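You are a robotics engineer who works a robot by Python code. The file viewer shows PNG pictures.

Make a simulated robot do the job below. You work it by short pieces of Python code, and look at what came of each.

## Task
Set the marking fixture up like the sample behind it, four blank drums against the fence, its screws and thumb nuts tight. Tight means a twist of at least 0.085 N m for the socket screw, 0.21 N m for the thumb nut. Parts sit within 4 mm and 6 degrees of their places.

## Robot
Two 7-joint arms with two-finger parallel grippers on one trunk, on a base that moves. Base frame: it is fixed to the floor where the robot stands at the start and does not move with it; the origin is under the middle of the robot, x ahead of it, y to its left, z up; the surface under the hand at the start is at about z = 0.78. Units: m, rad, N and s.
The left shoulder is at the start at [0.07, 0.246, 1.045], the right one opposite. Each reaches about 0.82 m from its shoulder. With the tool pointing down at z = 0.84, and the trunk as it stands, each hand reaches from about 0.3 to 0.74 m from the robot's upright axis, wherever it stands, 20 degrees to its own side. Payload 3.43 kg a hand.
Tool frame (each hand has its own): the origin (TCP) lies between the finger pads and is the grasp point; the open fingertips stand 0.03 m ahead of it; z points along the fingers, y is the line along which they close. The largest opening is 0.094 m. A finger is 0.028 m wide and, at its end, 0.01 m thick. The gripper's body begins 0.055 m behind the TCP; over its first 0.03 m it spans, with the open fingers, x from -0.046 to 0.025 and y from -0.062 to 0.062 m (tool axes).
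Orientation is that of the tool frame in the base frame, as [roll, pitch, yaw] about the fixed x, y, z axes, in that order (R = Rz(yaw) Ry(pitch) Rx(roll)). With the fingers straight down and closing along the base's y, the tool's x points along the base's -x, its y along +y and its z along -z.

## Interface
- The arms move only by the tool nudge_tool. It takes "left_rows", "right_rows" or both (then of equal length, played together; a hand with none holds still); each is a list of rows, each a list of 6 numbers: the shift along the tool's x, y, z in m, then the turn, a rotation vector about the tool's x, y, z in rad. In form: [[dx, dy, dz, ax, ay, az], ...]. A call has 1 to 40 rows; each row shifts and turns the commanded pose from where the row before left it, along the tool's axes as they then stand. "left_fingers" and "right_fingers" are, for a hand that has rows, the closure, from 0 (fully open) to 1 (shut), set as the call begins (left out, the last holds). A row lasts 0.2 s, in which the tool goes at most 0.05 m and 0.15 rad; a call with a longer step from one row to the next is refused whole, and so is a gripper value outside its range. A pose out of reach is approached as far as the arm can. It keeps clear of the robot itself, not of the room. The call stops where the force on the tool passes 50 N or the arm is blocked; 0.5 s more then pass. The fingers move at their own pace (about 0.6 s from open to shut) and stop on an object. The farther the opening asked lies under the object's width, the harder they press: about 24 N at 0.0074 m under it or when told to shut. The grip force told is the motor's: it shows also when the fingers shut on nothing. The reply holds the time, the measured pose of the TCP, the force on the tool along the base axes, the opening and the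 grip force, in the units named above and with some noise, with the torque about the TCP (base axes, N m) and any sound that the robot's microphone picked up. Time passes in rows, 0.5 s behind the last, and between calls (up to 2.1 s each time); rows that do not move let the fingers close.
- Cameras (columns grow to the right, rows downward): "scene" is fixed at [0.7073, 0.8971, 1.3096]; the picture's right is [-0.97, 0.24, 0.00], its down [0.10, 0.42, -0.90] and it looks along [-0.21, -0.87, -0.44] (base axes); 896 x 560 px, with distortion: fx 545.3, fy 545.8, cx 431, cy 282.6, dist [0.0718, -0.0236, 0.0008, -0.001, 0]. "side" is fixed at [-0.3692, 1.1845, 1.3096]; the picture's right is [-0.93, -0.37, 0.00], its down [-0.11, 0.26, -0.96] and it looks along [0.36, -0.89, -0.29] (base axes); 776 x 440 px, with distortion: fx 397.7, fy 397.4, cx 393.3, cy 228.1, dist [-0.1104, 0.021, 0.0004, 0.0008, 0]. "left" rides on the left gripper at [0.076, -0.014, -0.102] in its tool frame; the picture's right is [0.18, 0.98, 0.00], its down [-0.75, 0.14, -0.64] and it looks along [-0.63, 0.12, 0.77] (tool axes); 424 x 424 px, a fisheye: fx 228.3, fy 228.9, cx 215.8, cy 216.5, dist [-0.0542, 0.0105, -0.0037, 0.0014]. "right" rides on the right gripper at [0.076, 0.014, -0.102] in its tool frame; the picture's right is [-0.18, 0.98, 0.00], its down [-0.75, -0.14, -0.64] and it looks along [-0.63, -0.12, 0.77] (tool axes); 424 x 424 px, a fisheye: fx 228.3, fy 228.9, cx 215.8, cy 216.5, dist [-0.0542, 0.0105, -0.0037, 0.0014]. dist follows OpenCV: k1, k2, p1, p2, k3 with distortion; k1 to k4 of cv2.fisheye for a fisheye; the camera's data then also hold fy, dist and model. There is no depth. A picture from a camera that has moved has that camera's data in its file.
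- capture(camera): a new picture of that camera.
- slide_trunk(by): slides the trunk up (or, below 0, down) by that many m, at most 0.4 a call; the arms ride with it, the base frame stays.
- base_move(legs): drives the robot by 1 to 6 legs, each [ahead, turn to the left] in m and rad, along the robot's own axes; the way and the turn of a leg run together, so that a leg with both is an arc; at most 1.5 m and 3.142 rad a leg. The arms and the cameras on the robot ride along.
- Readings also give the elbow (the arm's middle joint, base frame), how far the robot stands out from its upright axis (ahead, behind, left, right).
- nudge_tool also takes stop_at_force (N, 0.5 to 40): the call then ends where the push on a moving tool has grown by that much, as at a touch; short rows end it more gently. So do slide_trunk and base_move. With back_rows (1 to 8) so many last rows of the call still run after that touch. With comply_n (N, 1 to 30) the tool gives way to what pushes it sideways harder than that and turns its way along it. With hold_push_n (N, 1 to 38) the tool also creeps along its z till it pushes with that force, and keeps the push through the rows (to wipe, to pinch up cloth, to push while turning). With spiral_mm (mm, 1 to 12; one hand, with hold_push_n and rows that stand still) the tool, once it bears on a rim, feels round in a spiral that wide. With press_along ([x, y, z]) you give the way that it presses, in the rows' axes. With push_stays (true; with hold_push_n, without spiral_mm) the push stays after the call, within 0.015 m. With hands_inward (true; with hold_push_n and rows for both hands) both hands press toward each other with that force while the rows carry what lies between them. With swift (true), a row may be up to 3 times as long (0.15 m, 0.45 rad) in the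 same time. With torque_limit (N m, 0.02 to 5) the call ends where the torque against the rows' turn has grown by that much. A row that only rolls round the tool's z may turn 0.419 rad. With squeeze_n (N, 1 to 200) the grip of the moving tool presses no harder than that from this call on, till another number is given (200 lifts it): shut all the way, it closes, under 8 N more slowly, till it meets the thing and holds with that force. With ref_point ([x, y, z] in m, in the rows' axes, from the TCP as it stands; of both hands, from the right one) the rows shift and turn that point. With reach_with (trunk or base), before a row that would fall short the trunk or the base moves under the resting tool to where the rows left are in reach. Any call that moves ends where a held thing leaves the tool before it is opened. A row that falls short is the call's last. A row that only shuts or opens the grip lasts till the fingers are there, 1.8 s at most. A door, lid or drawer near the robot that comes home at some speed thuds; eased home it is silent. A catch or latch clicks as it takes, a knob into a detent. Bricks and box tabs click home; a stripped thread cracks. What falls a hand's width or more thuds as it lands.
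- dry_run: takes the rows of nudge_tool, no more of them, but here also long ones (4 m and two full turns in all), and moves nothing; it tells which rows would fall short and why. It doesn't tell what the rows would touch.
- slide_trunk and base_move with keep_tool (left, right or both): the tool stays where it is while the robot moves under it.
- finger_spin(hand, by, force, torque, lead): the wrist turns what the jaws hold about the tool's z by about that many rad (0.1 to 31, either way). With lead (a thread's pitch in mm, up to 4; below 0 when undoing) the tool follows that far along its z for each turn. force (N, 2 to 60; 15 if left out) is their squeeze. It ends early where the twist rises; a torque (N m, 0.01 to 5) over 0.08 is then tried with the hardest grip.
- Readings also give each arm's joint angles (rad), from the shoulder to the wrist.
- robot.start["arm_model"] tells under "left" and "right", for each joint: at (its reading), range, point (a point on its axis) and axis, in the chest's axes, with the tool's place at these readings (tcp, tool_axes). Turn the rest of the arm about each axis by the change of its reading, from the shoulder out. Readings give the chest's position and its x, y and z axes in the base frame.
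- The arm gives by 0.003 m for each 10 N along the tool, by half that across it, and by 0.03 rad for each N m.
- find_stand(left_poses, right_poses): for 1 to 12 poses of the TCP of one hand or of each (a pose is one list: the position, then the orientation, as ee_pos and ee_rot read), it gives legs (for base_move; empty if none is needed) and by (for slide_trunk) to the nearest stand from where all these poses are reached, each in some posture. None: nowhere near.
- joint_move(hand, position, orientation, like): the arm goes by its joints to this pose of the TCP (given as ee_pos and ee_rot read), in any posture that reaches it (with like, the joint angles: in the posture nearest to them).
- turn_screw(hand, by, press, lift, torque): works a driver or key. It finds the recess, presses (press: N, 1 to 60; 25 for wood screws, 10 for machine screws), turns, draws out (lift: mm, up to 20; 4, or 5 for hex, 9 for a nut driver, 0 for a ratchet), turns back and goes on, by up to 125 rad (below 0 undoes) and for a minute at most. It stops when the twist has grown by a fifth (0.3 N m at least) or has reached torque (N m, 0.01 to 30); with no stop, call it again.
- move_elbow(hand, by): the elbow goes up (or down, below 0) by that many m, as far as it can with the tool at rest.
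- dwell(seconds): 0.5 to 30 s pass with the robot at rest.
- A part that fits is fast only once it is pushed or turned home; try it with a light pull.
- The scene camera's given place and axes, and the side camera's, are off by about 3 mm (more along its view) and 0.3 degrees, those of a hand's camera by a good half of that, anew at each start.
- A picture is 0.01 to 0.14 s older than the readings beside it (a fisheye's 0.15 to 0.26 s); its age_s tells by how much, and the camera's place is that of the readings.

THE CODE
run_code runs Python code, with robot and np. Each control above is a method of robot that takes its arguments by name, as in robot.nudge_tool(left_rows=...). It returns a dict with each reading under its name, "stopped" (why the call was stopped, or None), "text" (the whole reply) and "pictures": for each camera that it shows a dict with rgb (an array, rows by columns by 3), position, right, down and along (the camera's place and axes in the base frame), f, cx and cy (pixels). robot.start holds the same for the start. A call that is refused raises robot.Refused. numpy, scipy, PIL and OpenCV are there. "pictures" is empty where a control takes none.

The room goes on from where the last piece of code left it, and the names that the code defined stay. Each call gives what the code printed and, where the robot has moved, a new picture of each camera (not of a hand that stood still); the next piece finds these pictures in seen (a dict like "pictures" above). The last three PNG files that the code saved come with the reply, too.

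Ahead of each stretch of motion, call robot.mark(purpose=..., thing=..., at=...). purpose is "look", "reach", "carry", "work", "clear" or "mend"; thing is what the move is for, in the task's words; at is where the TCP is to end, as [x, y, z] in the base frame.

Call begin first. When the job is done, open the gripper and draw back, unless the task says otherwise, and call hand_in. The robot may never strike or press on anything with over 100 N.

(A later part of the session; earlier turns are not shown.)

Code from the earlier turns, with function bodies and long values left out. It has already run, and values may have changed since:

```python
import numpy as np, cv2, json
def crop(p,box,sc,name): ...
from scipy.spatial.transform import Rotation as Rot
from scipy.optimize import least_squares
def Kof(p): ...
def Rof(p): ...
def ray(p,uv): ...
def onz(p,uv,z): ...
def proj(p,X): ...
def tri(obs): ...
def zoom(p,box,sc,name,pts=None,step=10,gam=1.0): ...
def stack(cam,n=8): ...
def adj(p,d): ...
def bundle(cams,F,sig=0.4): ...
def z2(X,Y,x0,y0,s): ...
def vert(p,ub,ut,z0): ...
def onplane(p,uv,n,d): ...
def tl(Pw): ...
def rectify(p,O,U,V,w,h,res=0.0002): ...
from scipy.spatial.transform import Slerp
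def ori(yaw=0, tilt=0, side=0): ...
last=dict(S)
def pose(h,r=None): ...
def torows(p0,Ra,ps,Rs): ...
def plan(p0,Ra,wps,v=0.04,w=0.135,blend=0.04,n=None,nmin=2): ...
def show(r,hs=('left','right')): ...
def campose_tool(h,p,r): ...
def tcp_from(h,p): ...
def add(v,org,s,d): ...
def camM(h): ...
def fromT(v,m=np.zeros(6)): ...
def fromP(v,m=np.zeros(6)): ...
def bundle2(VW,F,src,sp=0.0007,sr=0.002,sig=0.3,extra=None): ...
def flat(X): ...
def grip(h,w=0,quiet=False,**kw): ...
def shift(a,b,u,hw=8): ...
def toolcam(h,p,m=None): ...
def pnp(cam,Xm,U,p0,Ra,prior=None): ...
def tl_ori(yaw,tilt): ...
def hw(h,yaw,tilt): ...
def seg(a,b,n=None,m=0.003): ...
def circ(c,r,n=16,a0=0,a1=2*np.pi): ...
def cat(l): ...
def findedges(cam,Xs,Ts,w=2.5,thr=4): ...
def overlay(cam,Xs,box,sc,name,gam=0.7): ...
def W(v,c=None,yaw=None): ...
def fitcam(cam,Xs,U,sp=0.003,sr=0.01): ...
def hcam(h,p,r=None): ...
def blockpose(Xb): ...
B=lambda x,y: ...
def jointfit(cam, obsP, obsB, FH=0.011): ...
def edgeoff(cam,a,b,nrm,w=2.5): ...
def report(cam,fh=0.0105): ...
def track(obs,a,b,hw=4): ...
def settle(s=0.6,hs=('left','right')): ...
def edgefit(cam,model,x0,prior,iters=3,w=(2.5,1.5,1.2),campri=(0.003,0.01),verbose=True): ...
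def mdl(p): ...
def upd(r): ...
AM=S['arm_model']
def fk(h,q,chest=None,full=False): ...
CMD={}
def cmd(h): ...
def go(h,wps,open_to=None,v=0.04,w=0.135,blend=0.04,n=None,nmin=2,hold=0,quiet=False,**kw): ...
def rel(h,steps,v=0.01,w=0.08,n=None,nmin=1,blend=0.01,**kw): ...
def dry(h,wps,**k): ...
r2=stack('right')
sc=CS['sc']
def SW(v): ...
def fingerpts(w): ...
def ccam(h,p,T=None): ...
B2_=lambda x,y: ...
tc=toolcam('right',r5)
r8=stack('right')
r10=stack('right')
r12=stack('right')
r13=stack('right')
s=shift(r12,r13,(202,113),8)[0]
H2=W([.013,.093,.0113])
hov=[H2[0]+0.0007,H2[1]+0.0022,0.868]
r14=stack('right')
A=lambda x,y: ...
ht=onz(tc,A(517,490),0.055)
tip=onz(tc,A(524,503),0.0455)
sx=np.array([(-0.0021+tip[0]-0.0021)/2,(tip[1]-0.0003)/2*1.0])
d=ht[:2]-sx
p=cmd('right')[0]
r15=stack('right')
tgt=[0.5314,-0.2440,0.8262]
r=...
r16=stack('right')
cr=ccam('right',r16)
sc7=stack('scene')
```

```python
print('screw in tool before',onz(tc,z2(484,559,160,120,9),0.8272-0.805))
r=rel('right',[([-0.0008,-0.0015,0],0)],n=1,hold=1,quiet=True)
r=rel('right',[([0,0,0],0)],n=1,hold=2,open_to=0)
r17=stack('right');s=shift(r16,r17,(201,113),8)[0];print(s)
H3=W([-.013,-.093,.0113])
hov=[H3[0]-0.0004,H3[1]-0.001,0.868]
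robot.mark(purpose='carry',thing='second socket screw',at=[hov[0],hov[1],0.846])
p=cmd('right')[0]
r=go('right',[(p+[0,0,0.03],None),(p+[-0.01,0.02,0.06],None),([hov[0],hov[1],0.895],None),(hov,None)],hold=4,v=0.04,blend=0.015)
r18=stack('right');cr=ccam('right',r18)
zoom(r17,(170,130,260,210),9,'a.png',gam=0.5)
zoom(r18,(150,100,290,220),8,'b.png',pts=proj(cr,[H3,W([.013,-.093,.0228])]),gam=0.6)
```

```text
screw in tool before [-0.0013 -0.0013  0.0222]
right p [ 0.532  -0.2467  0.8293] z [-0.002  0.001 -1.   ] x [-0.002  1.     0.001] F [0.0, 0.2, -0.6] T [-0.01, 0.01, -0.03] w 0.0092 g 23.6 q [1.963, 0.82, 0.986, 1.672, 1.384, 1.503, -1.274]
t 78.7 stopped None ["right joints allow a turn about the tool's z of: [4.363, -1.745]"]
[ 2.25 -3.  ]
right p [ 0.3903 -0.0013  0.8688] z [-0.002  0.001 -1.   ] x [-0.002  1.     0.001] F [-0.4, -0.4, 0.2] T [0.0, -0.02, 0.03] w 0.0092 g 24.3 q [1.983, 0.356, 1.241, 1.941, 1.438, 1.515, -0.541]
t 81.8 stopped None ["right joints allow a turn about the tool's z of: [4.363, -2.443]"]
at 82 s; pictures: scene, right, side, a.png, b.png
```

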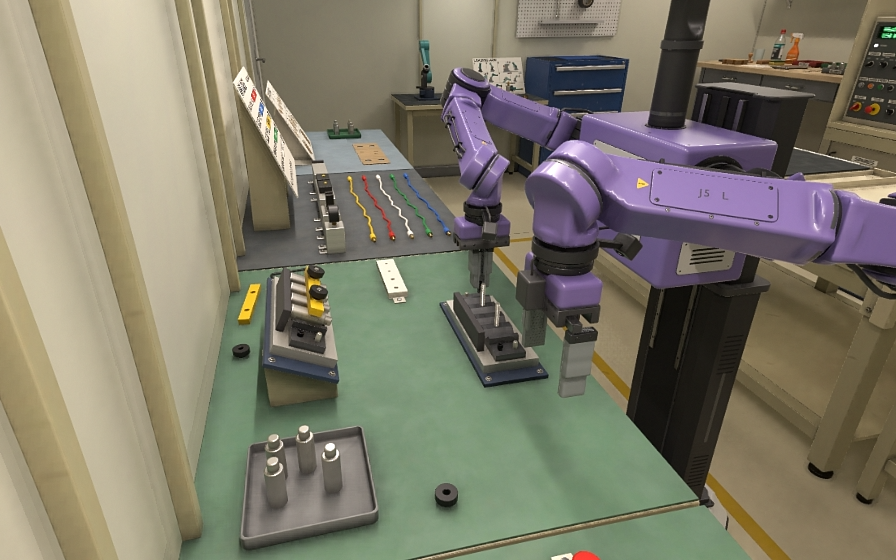

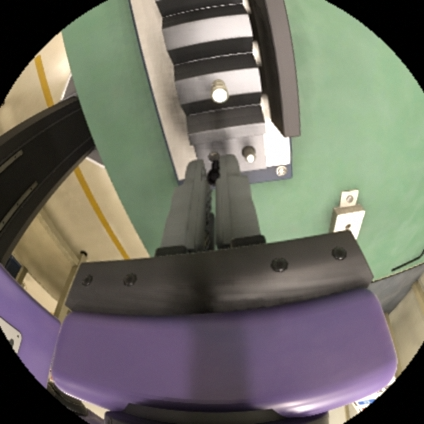

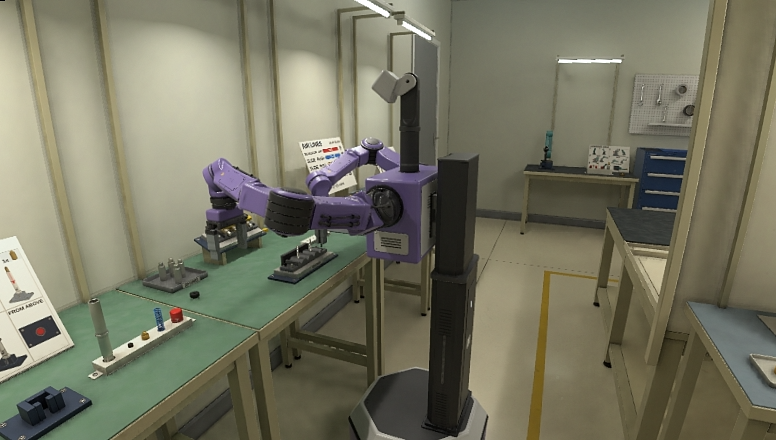

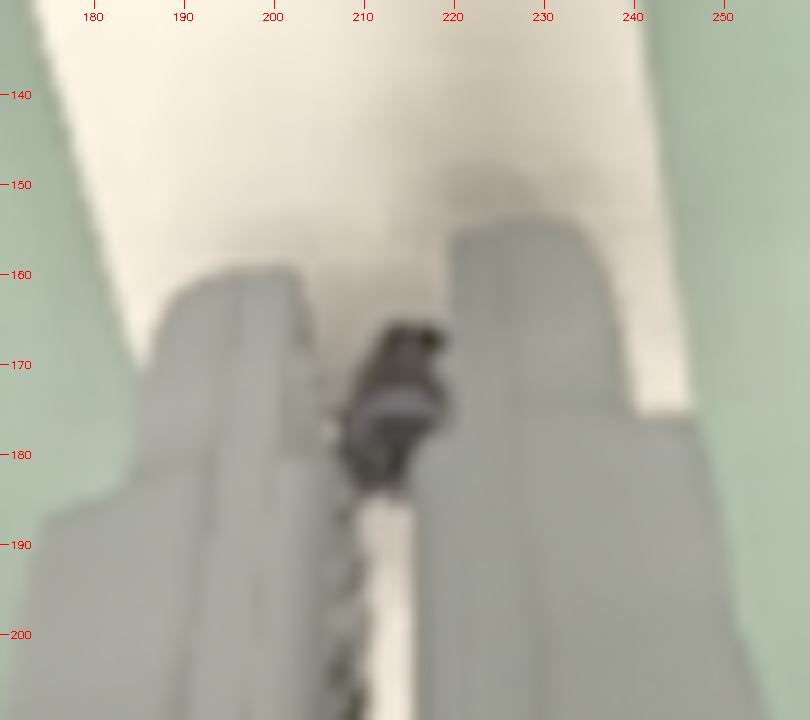

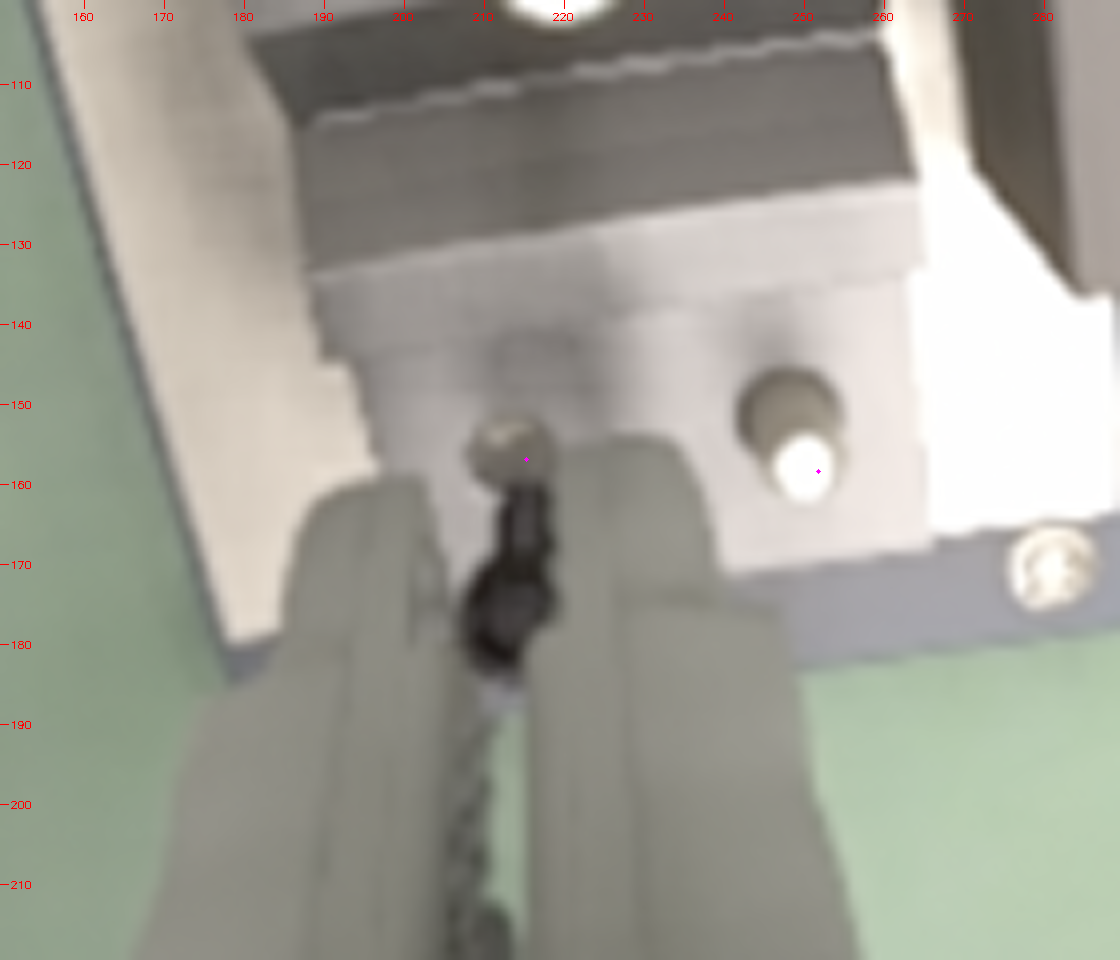

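```python
A=lambda x,y:z2(x,y,150,100,8)
ht=onz(tc,A(511,453),0.055);tip=onz(tc,A(526,483),0.0455);hd=onz(tc,np.array(z2(484,559,160,120,9))+s,0.023);print(ht,tip,hd)
sx=np.array([(hd[0]+tip[0]-0.0021)/2,0.0]);d=ht[:2]-sx;print(sx,d)
r=rel('right',[([d[1],d[0],-0.005],0)],n=2,quiet=True)
p=cmd('right')[0]
r=go('right',[([p[0],p[1],0.839],None)],v=0.002,stop_at_force=4,hold=2)
print(fk('right',r['right_joint angles'])[0],p)
r19=stack('right');zoom(r19,(150,110,290,230),8,'b.png',gam=0.6)
```

```text
[ 0.0013 -0.001   0.055 ] [0.0025 0.0007 0.0455] [0.0002 0.0004 0.023 ]
[0.0003 0.    ] [ 0.001 -0.001]
right p [ 0.3901 -0.0024  0.8488] z [ 0.001  0.001 -1.   ] x [-0.002  1.     0.001] F [2.0, -1.0, 0.0] T [-0.02, -0.09, -0.01] w 0.0089 g 23.5 q [1.944, 0.347, 1.213, 1.946, 1.403, 1.473, -0.504]
t 85.7 stopped stopped in row 13 (right hand): the force on the tool changed by as much as was asked; the commanded pose now lies on the row's line, as far along as the tool got ["right joints allow a turn about the tool's z of: [4.363, -2.443]", "stopped in row 13 (right hand): the force on the tool changed by as much as was asked; the commanded pose now lies on the row's line, as far along as the tool got"]
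[ 0.3901 -0.0033  0.8477] [ 0.3882 -0.0013  0.863 ]
at 86 s; pictures: scene, right, side, b.png
```

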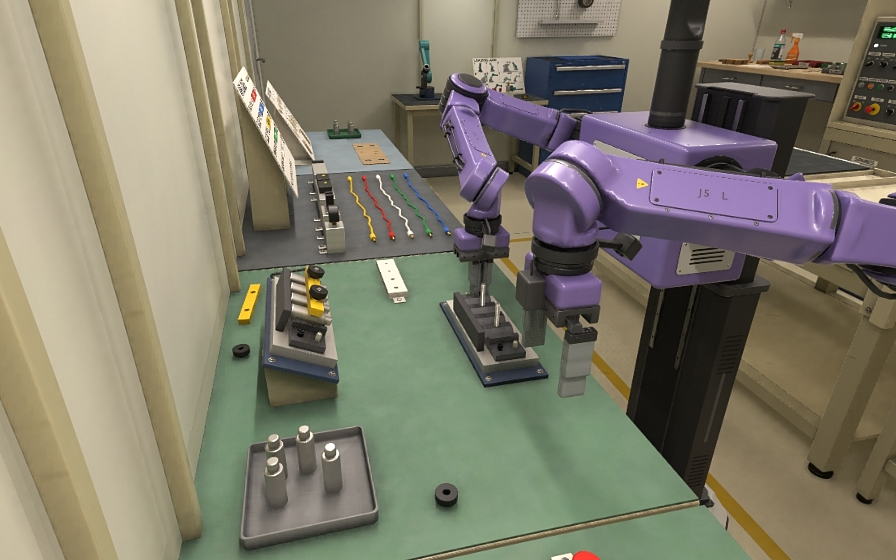

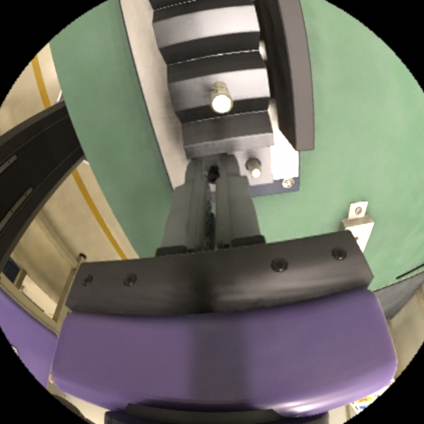

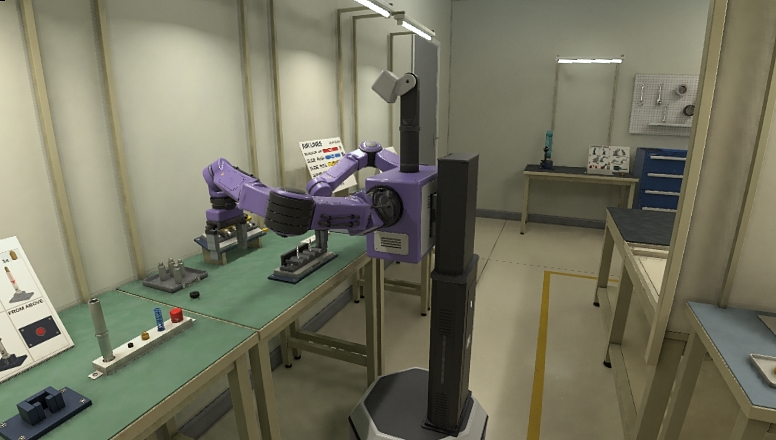

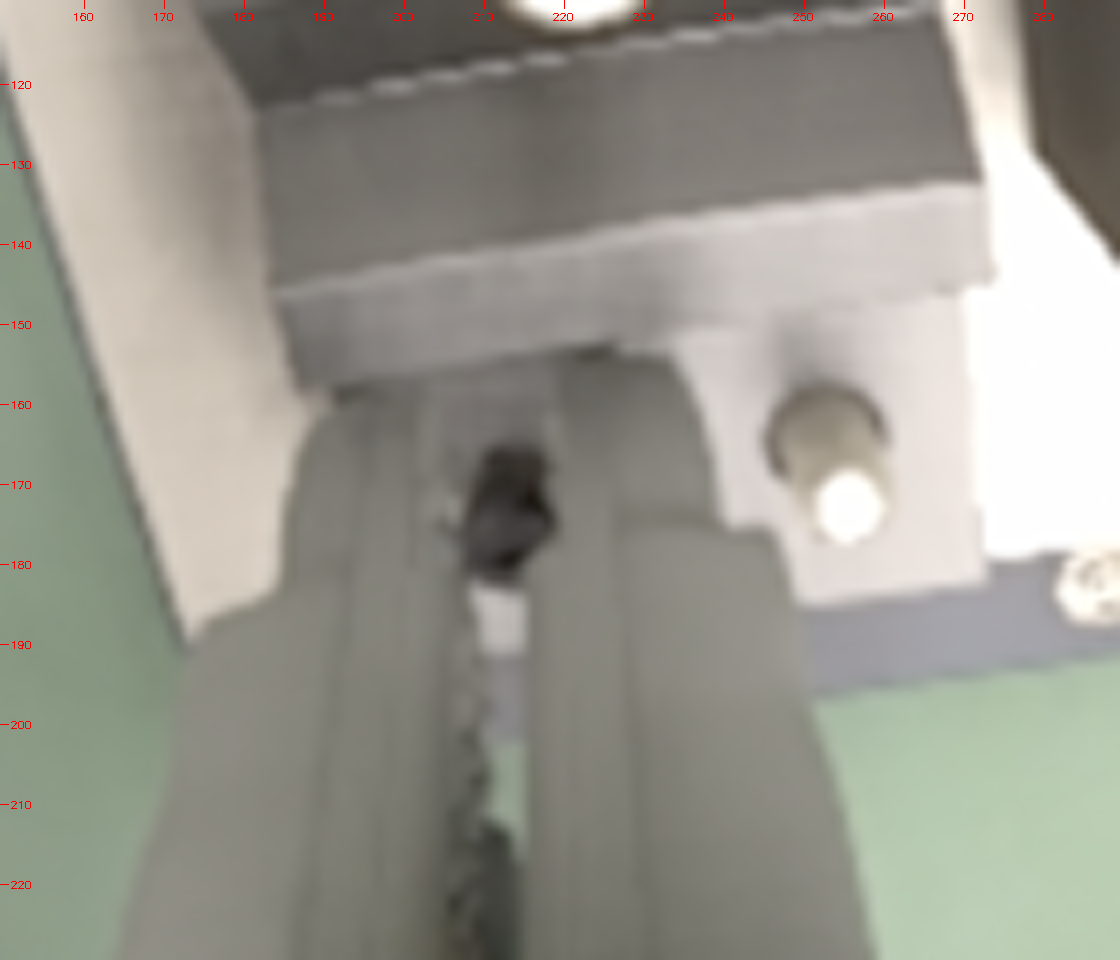

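```python
zoom(r8,(355,185,424,250),13,'a.png',gam=0.7,step=5)
zoom(r2,(340,190,410,245),13,'b.png',gam=0.7,step=5)
zoom(r10,(370,230,424,280),13,'c.png',gam=0.7,step=5)
def pl(p,R): return [float(v) for v in list(p)+list(R.as_euler('xyz'))]
print(robot.find_stand(right_poses=[pl([0.71,-0.286,0.811],ori(-170))])['text'])
```

```text
legs: [[0.15, 0.0]]
by: 0.0
at 86 s; pictures: scene, side, a.png, b.png, c.png
```

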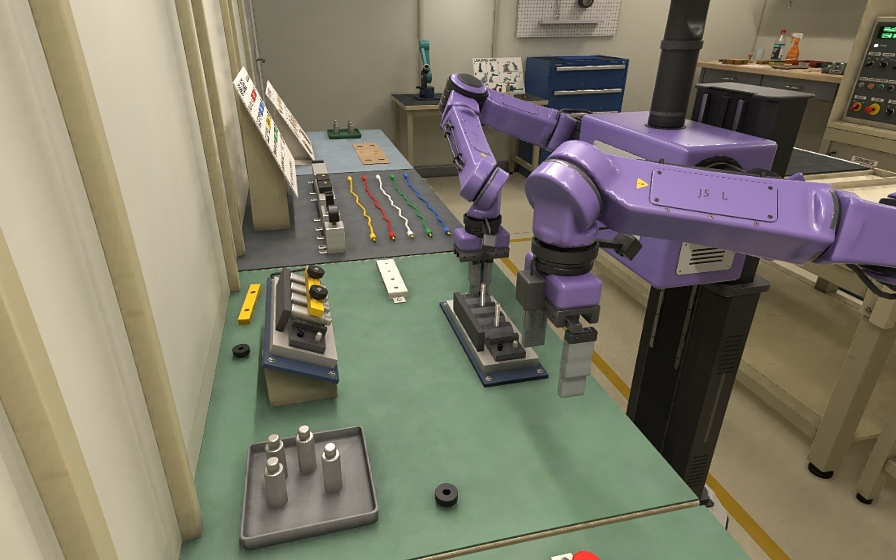

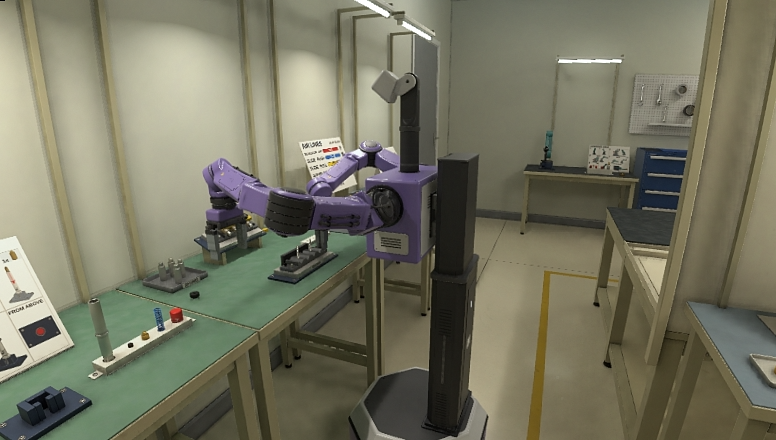

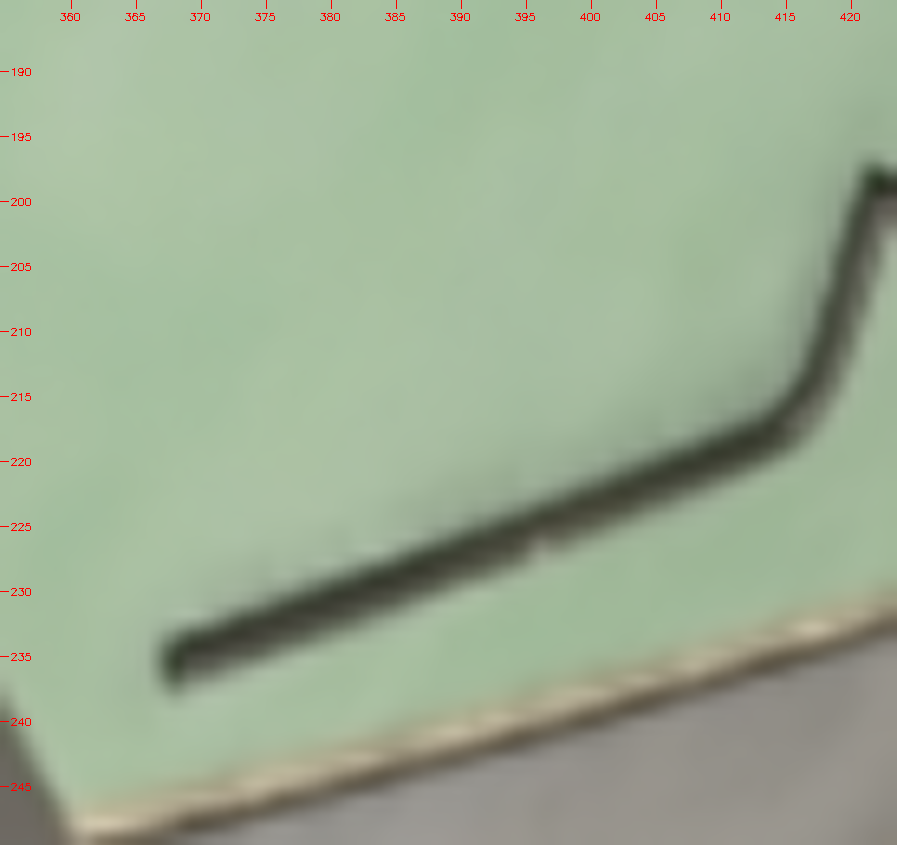

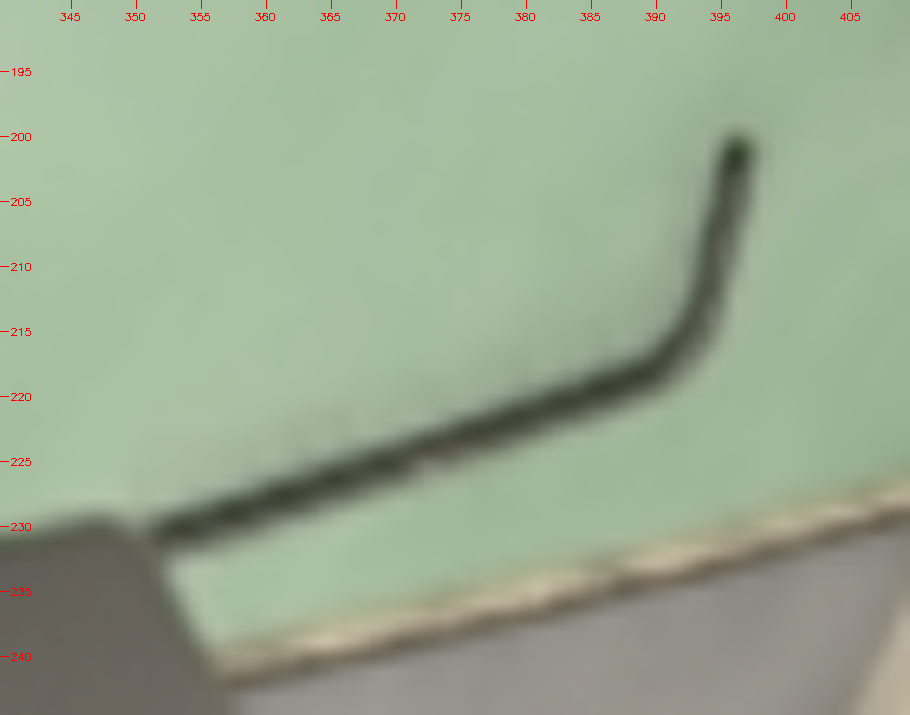

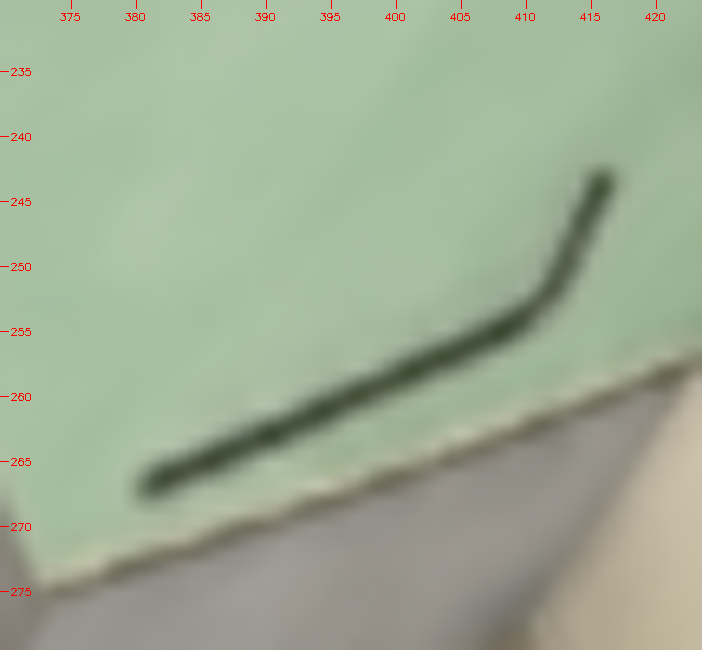

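```python
c8_=ccam('right',r8,(np.array([0.5322,-0.1644,0.8413]),ori(-90)));c2_=ccam('right',r2,(np.array([0.5339,-0.1241,0.8872]),ori(-90)));c10_=ccam('right',r10,(np.array([0.416,-0.0025,0.8855]),ori(-90)))
ZT=0.7805
print(onz(c8_,[z2(*u,355,185,13) for u in[(172,664),(760,446),(828,365),(882,175)]],ZT+.002))
print(onz(c2_,[z2(*u,340,190,13) for u in[(160,537),(640,380),(706,300),(738,145)]],ZT+.002))
print(onz(c10_,[z2(*u,370,230,13) for u in[(143,487),(500,332),(558,272),(603,177)]],ZT+.002))
def chest_of(x,y,hd,z=1.0457): return (np.array([x+0.005*np.cos(hd),y-0.0012,z]),Rot.from_euler('z',hd))
def ik(h,P,R,q0,chest=None,wq=0.02):
    lo,hi=np.array(AM[h]['range']).T;q0=np.clip(q0,lo+1e-3,hi-1e-3)
    def f(q):
        p,Q=fk(h,q,chest);return np.r_[(p-P)*100,(Q.inv()*R).as_rotvec()*20,wq*(q-q0)]
    s=least_squares(f,q0,bounds=(lo,hi),max_nfev=60);return s.x,np.linalg.norm(s.fun[:3])*10,np.linalg.norm(s.fun[3:6])/20
def trace(h,wps,chest=None,q=None,start=None,n=4):
    q=np.array(last[h+'_joint angles'] if q is None else q);p0,Ra=start or fk(h,q,chest)
    for P,R in wps:
        P=np.array(P,float);sl=Slerp([0,1],Rot.concatenate([Ra,R]));worst=0
        for t in np.linspace(0,1,n+1)[1:]:
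            q,e,a=ik(h,p0+(P-p0)*t,sl(t),q,chest);worst=max(worst,e)
        print(h,P,'err mm %.1f worst %.1f ang %.3f'%(e,worst,a),q.round(2),'elbow',fk(h,q,chest,True)[2][3].round(2));p0,Ra=P,R
    return q
for hd in(12,15):
    ch=chest_of(-0.005,0.0015,np.deg2rad(hd));print(hd)
    trace('right',[([0.70,-0.286,0.86],ori(-170)),([0.71,-0.286,0.811],ori(-170)),([0.5,-0.06,0.98],ori(-90,0,45))],ch)
    trace('left',[([0.5,0.03,1.03],ori(0,0,-45)),([0.416,0.185,0.9],ori(0)),([0.39,0,0.9],ori(0)),([0.45,0.3,0.93],ori(-90,30)),([0.68,0.38,0.84],ori(180,65)),([0.75,0.385,0.83],ori(180,65)),([0.5,0.3,0.93],ori(-90,45)),([0.364,0.149,0.851],ori(0,25)),([0.364,0.035,0.851],ori(0,25))],ch)
```

```text
[[ 0.6999 -0.2891  0.7825]
 [ 0.7834 -0.2777  0.7825]
 [ 0.7906 -0.2679  0.7825]
 [ 0.7868 -0.2427  0.7825]]
[[ 0.7082 -0.2863  0.7825]
 [ 0.7816 -0.2766  0.7825]
 [ 0.7889 -0.2653  0.7825]
 [ 0.7849 -0.2414  0.7825]]
[[ 0.7018 -0.2915  0.7825]
 [ 0.7825 -0.2804  0.7825]
 [ 0.7907 -0.268   0.7825]
 [ 0.7884 -0.2446  0.7825]]
12
right [ 0.7   -0.286  0.86 ] err mm 0.0 worst 0.0 ang 0.000 [ 1.86  0.76  0.99  0.94  1.46  1.68 -0.39] elbow [ 0.37 -0.36  1.1 ]
right [ 0.71  -0.286  0.811] err mm 0.0 worst 0.0 ang 0.000 [ 1.73  0.7   1.02  0.83  1.5   1.59 -0.39] elbow [ 0.39 -0.34  1.07]
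right [ 0.5  -0.06  0.98] err mm 0.0 worst 0.0 ang 0.000 [ 1.91  1.22  1.39  2.    1.89  1.18 -1.03] elbow [ 0.29 -0.46  1.08]
left [0.5  0.03 1.03] err mm 0.0 worst 0.0 ang 0.000 [ 2.06  0.37  1.27  1.46 -0.16 -1.17  0.91] elbow [0.25 0.39 1.17]
left [0.416 0.185 0.9  ] err mm 0.0 worst 0.0 ang 0.000 [ 2.37  0.43  0.83  1.92 -0.58 -1.29  1.2 ] elbow [0.2  0.4  1.23]
left [0.39 0.   0.9 ] err mm 0.0 worst 0.0 ang 0.000 [ 2.33 -0.05  1.04  1.72 -0.42 -1.25  1.46] elbow [0.24 0.26 1.23]
left [0.45 0.3  0.93] err mm 0.0 worst 0.0 ang 0.000 [ 2.33  1.02  0.91  2.18 -1.35 -1.21 -0.29] elbow [0.1  0.51 1.15]
left [0.68 0.38 0.84] err mm 0.0 worst 0.0 ang 0.000 [ 1.76  0.66  0.9   1.37 -2.86 -0.39 -1.2 ] elbow [0.22 0.46 1.07]
left [0.75  0.385 0.83 ] err mm 0.0 worst 0.0 ang 0.000 [ 1.65  0.38  0.83  0.87 -2.8  -0.13 -1.23] elbow [0.27 0.4  1.05]
left [0.5  0.3  0.93] err mm 0.0 worst 0.0 ang 0.000 [ 2.22  1.    0.93  2.15 -1.79 -1.01 -0.15] elbow [0.12 0.51 1.14]
left [0.364 0.149 0.851] err mm 0.0 worst 0.0 ang 0.000 [ 2.16  0.59  1.    2.39 -1.52 -1.25  1.99] elbow [0.2  0.44 1.17]
left [0.364 0.035 0.851] err mm 0.0 worst 0.0 ang 0.000 [ 2.12  0.16  1.15  2.17 -1.38 -1.29  2.19] elbow [0.26 0.33 1.19]
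15
right [ 0.7   -0.286  0.86 ] err mm 0.0 worst 0.0 ang 0.000 [ 1.91  0.87  0.97  1.03  1.43  1.67 -0.35] elbow [ 0.38 -0.37  1.1 ]
right [ 0.71  -0.286  0.811] err mm 0.0 worst 0.0 ang 0.000 [ 1.77  0.82  0.99  0.93  1.48  1.57 -0.35] elbow [ 0.39 -0.35  1.07]
right [ 0.5  -0.06  0.98] err mm 0.0 worst 0.0 ang 0.000 [ 1.98  1.31  1.33  2.05  1.88  1.19 -1.02] elbow [ 0.29 -0.46  1.08]
left [0.5  0.03 1.03] err mm 0.0 worst 0.0 ang 0.000 [ 2.03  0.29  1.29  1.39 -0.14 -1.2   0.9 ] elbow [0.24 0.38 1.17]
left [0.416 0.185 0.9  ] err mm 0.0 worst 0.0 ang 0.000 [ 2.34  0.36  0.86  1.87 -0.55 -1.29  1.17] elbow [0.19 0.39 1.23]
left [0.39 0.   0.9 ] err mm 0.0 worst 0.0 ang 0.000 [ 2.32 -0.1   1.07  1.66 -0.41 -1.27  1.44] elbow [0.23 0.26 1.23]
left [0.45 0.3  0.93] err mm 0.0 worst 0.0 ang 0.000 [ 2.27  0.94  0.96  2.13 -1.34 -1.18 -0.31] elbow [0.1  0.51 1.16]
left [0.68 0.38 0.84] err mm 0.0 worst 0.0 ang 0.000 [ 1.73  0.57  0.93  1.3  -2.82 -0.36 -1.25] elbow [0.22 0.45 1.07]
left [0.75  0.385 0.83 ] err mm 0.0 worst 0.0 ang 0.000 [ 1.62  0.24  0.78  0.74 -2.73 -0.06 -1.27] elbow [0.27 0.38 1.04]
left [0.5  0.3  0.93] err mm 0.0 worst 0.0 ang 0.000 [ 2.23  0.89  0.91  2.1  -1.78 -0.94 -0.15] elbow [0.11 0.5  1.15]
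left [0.364 0.149 0.851] err mm 0.0 worst 0.0 ang 0.000 [ 2.19  0.5   0.99  2.34 -1.51 -1.17  1.94] elbow [0.19 0.43 1.19]
left [0.364 0.035 0.851] err mm 0.0 worst 0.0 ang 0.000 [ 2.15  0.09  1.15  2.13 -1.37 -1.22  2.14] elbow [0.24 0.32 1.2 ]
at 86 s; pictures: none, as the robot has not moved
```

```python
CMD['right']=(np.array([0.3886,-0.0018,0.8455]),ori(-90))
robot.mark(purpose='clear',thing='second socket screw',at=[0.39,-0.005,0.925])
r=grip('right',0.017,quiet=True)
r=go('right',[([0.3886,-0.002,0.925],None)],quiet=True,hold=1)
r20=stack('right')
robot.mark(purpose='reach',thing='hex key',at=[0.711,-0.2876,0.811])
r=upd(robot.base_move(legs=[[0,0.227]]));print(r['text']);CMD.clear()
dry('right',[([0.711,-0.2876,0.91],ori(-172.3)),([0.711,-0.2876,0.85],None),([0.711,-0.2876,0.811],None)])
zoom(r20,(150,60,290,180),8,'b.png',gam=0.6)
```

```text
time: 89.0
left_ee_pos: [0.3348, 0.491, 0.96]
left_ee_rot: [3.139, 0.002, -2.913]
left_ft_force: [0.6, 0.1, 0.7]
left_torque: [0.01, 0.01, 0.01]
left_width: 0.0943
left_finger_force: 0.1
left_joint angles: [2.674, 1.342, 0.66, 1.902, -0.63, -2.058, 1.157]
left_elbow: [0.005, 0.5412, 1.1066]
right_ee_pos: [0.3783, 0.0867, 0.9285]
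right_ee_rot: [3.14, -0.001, 1.803]
right_ft_force: [0.2, 0.5, -0.3]
right_torque: [0.03, -0.02, 0.02]
right_width: 0.0169
right_finger_force: 0.1
right_joint angles: [2.08, 0.377, 1.309, 1.923, 1.513, 1.627, -0.62]
right_elbow: [0.384, -0.2438, 1.1774]
trunk travel left (down, up): [-0.625, 0.215]
robot x, y, heading: [0.0007, 0.0018, 0.231]
stands out: [0.496, 0.272, 0.595, 0.39]
chest position: [0.0005, -0.0012, 1.045]
chest axes: [[0.9735, 0.2285, -0.0002], [-0.2285, 0.9735, 0.0002], [0.0003, -0.0002, 1.0]]
17 every row is in reach
at 89 s; pictures: scene, right, left, side, b.png
```

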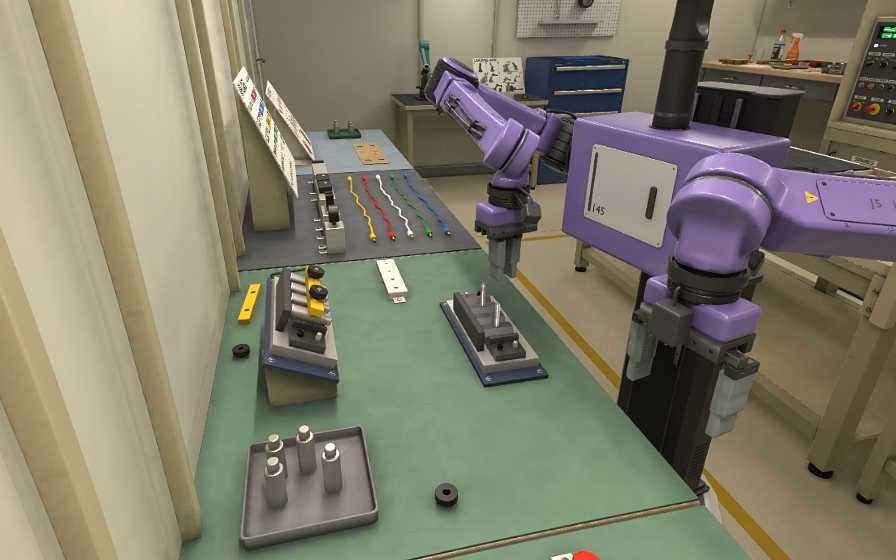

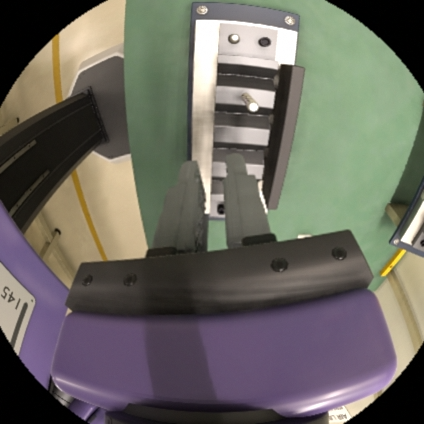

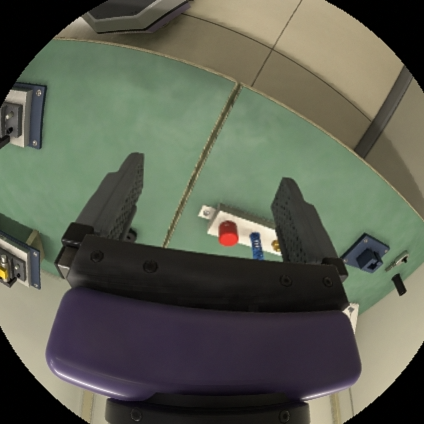

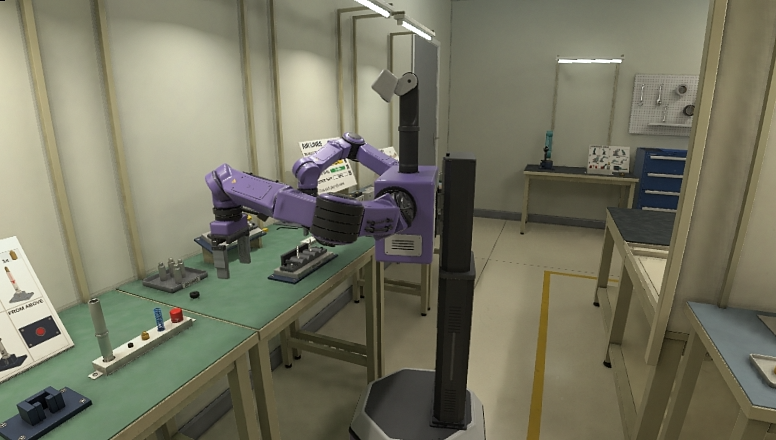

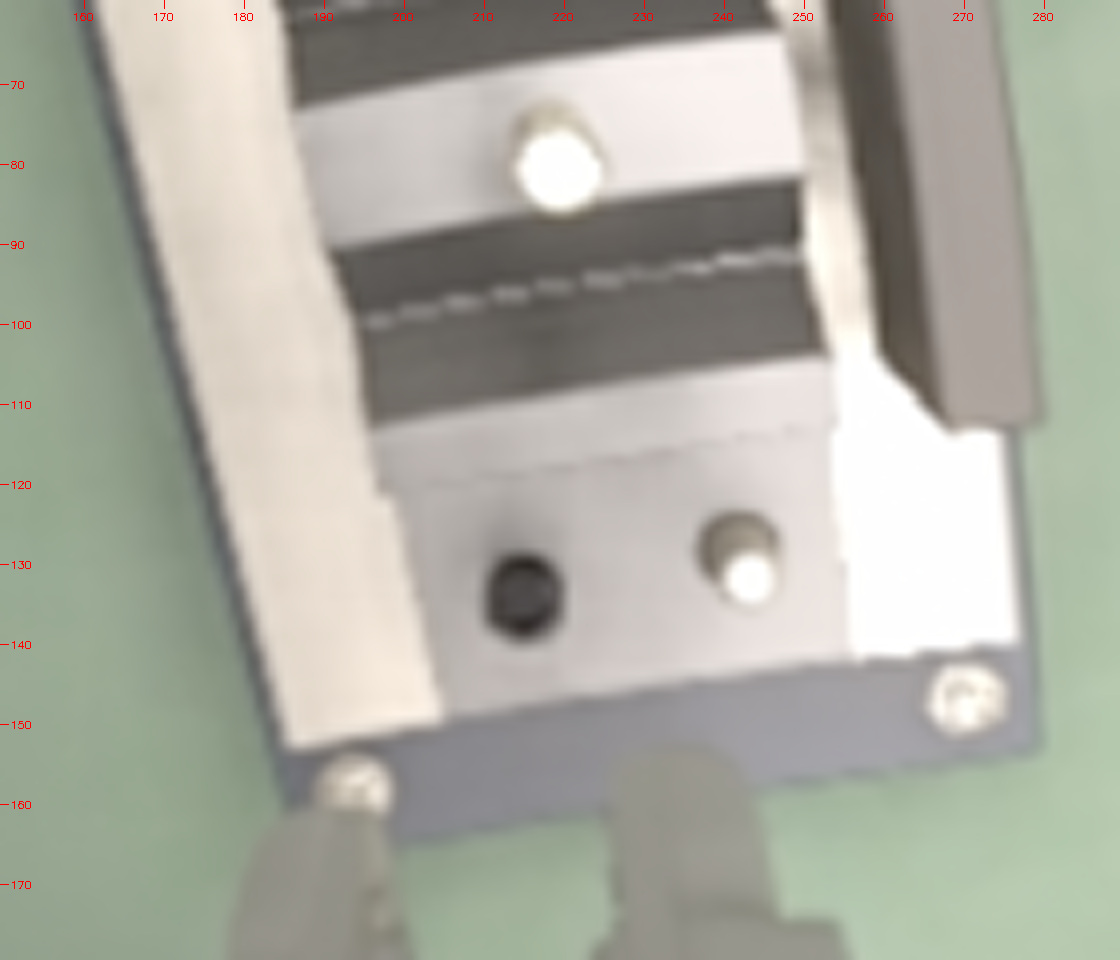

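```python
r=go('right',[([0.45,0.01,0.93],ori(-95)),([0.711,-0.2876,0.90],ori(-172.3)),([0.711,-0.2876,0.84],None)],hold=3,open_to=0.02)
r21=stack('right');cr=ccam('right',r21)
zoom(r21,(120,20,300,200),6,'a.png',pts=proj(cr,[[0.7005,-0.289,ZT+.002],[0.792,-0.2765,ZT+.002],[0.711,-0.2876,ZT+.002]]),gam=0.7)
```

```text
right p [ 0.7124 -0.2884  0.839 ] z [-0.004  0.004 -1.   ] x [ 0.991  0.132 -0.003] F [-0.4, -0.4, -0.2] T [0.0, 0.0, -0.01] w 0.0197 g 0.1 q [1.806, 0.745, 0.983, 0.86, 1.497, 1.646, -0.377]
t 93.0 stopped None ["right joints allow a turn about the tool's z of: [3.316, -2.618]"]
at 93 s; pictures: scene, right, side, a.png
```

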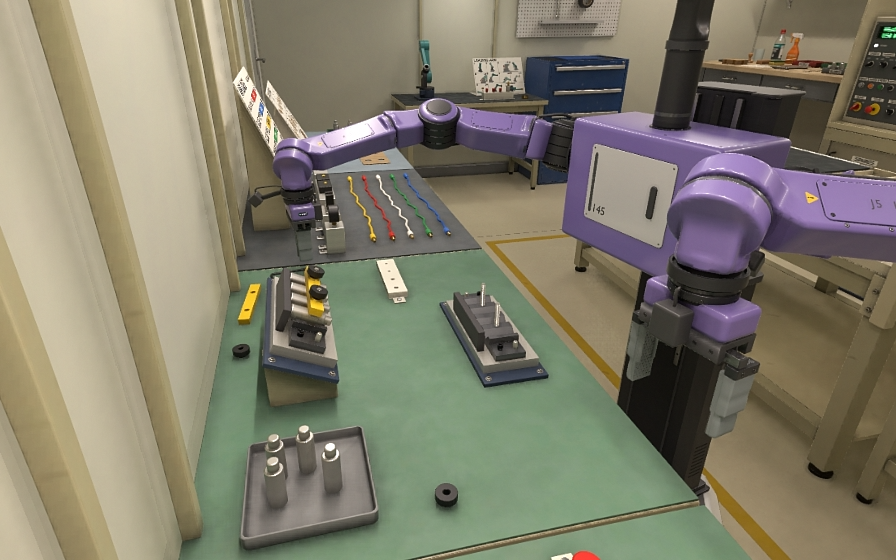

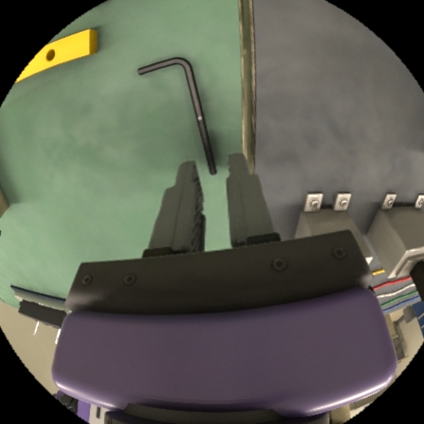

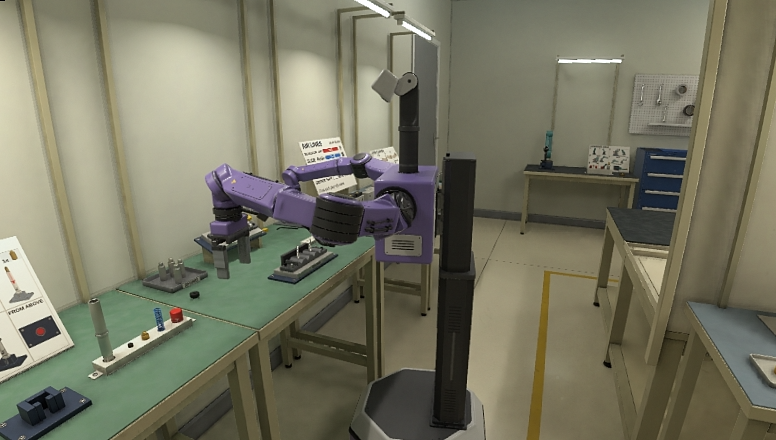

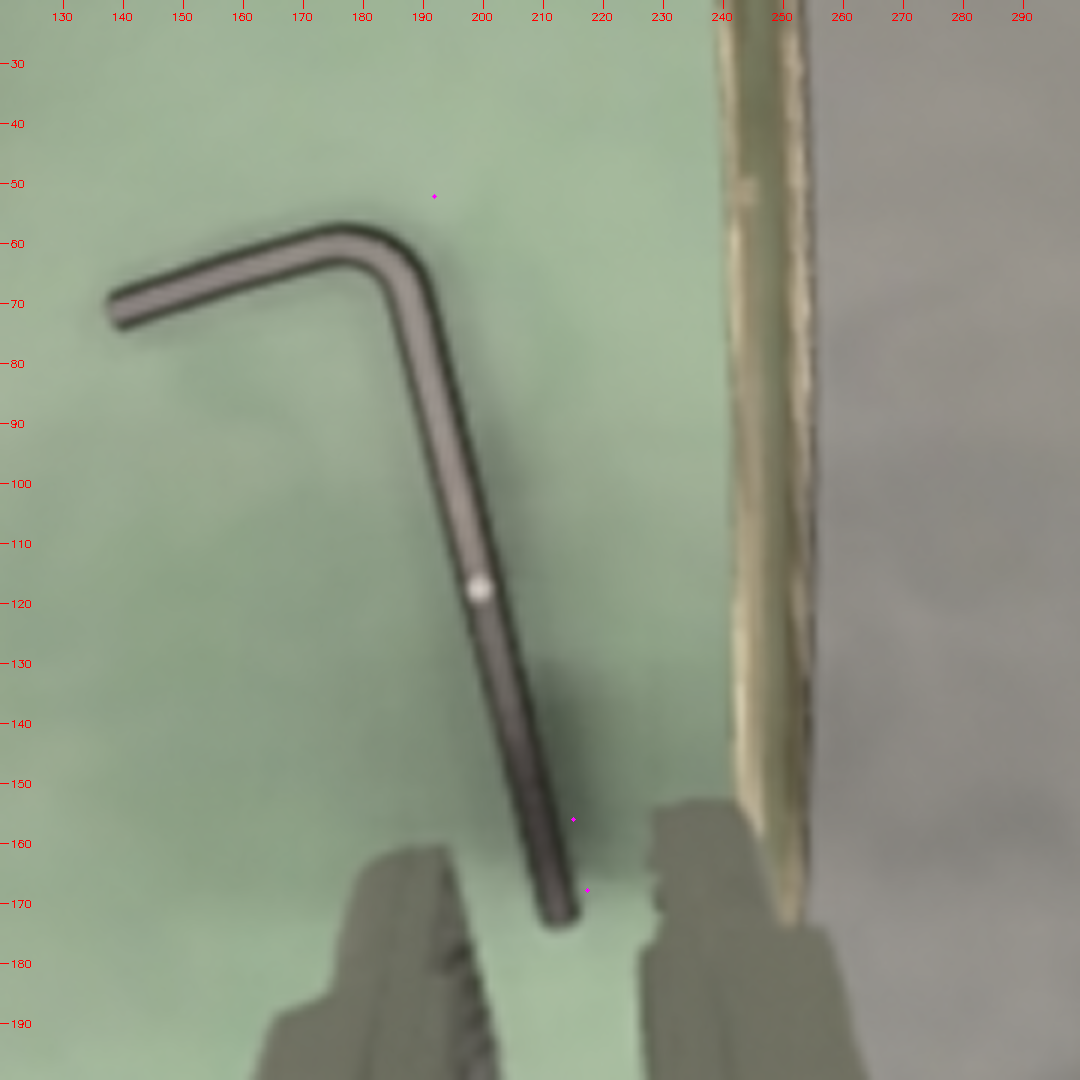

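```python
A=lambda x,y:z2(x,y,120,20,6)
kp=onz(cr,[A(560,922),A(479,588),A(412,305),A(320,247),A(113,313)],ZT+.0023);print(kp)
ax=kp[2]-kp[0];ang=np.degrees(np.arctan2(ax[1],ax[0]));ax/=np.linalg.norm(ax);print(ang,(kp[4]-kp[0])@ax,np.cross(ax,kp[4]-kp[0]))
KEY0=kp.copy()
g=kp[0]+ax*0.012;Rk=ori(ang-180)
r=go('right',[([g[0],g[1],0.818],Rk)],v=0.012,quiet=True)
r=go('right',[([g[0],g[1],0.806],Rk)],v=0.0015,stop_at_force=3)
print(fk('right',r['right_joint angles'])[0])
KEYG=(g.copy(),Rk)
```

```text
[[ 0.6962 -0.2851  0.7828]
 [ 0.7428 -0.2781  0.7828]
 [ 0.7787 -0.2732  0.7828]
 [ 0.7873 -0.2634  0.7828]
 [ 0.7835 -0.2385  0.7828]]
8.246864118824854 0.09315657655480664 [0.     0.     0.0336]
right p [ 0.7091 -0.2846  0.8101] z [-0.003  0.003 -1.   ] x [ 0.99   0.143 -0.003] F [-0.3, 0.6, -0.2] T [-0.03, 0.0, 0.0] w 0.0197 g 0.0 q [1.758, 0.754, 0.995, 0.887, 1.506, 1.578, -0.337]
t 96.7 stopped stopped in row 9 (right hand): the force on the tool changed by as much as was asked; the commanded pose now lies on the row's line, as far along as the tool got ["right joints allow a turn about the tool's z of: [3.316, -2.618]", "stopped in row 9 (right hand): the force on the tool changed by as much as was asked; the commanded pose now lies on the row's line, as far along as the tool got"]
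[ 0.7085 -0.2858  0.8104]
at 97 s; pictures: scene, right, side
```

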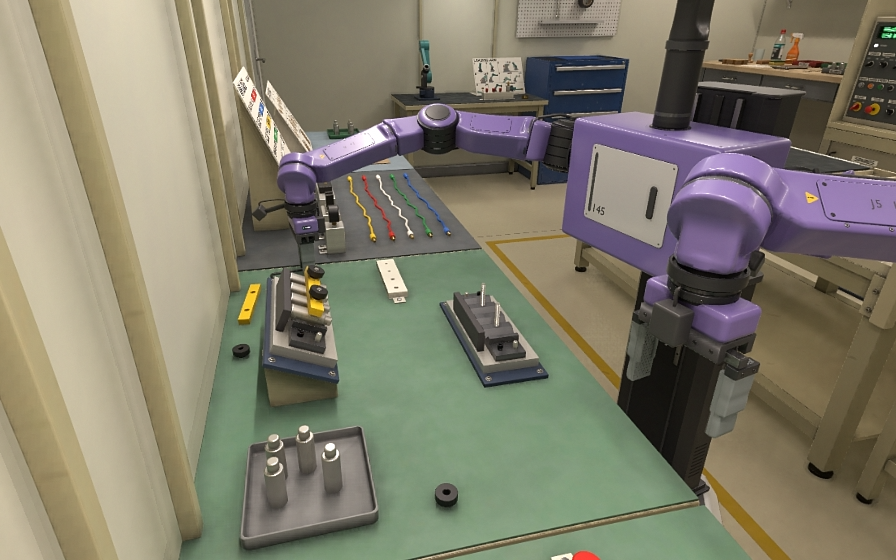

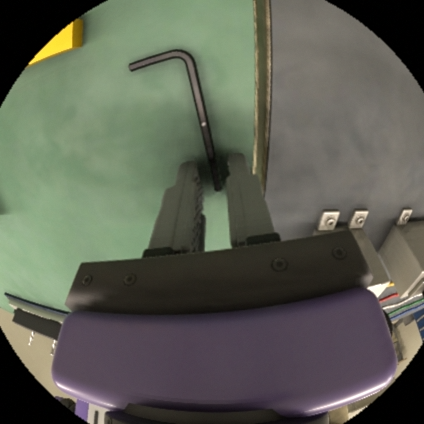

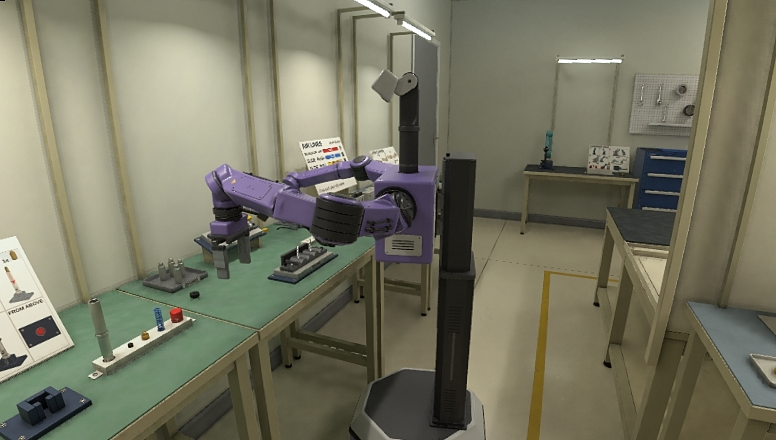

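```python
CMD['right']=(np.array([g[0],g[1],0.8103]),Rk)
r=rel('right',[([0,0,0],0)],n=1,hold=2,open_to=0)
r22=stack('right')
robot.mark(purpose='carry',thing='hex key',at=[0.5,-0.04,0.98])
r=rel('right',[([0,0,0.04],0)],v=0.015,hold=1)
r23=stack('right')
zoom(r22,(110,30,290,210),5,'a.png',gam=0.6);zoom(r23,(110,30,290,210),5,'b.png',gam=0.6)
```

```text
right p [ 0.7092 -0.2846  0.8101] z [-0.002  0.003 -1.   ] x [ 0.99   0.143 -0.001] F [-0.2, -0.3, -0.1] T [0.02, -0.02, 0.01] w 0.0043 g 24.1 q [1.758, 0.754, 0.995, 0.888, 1.506, 1.578, -0.335]
t 97.6 stopped None ["right joints allow a turn about the tool's z of: [3.316, -2.618]"]
right p [ 0.7076 -0.2842  0.8486] z [-0.003  0.003 -1.   ] x [ 0.99   0.143 -0.003] F [-0.2, -1.4, 0.1] T [0.02, 0.0, -0.02] w 0.0043 g 23.8 q [1.841, 0.759, 0.976, 0.908, 1.484, 1.66, -0.363]
t 99.2 stopped None ["right joints allow a turn about the tool's z of: [3.316, -2.618]"]
at 99 s; pictures: scene, right, side, a.png, b.png
```

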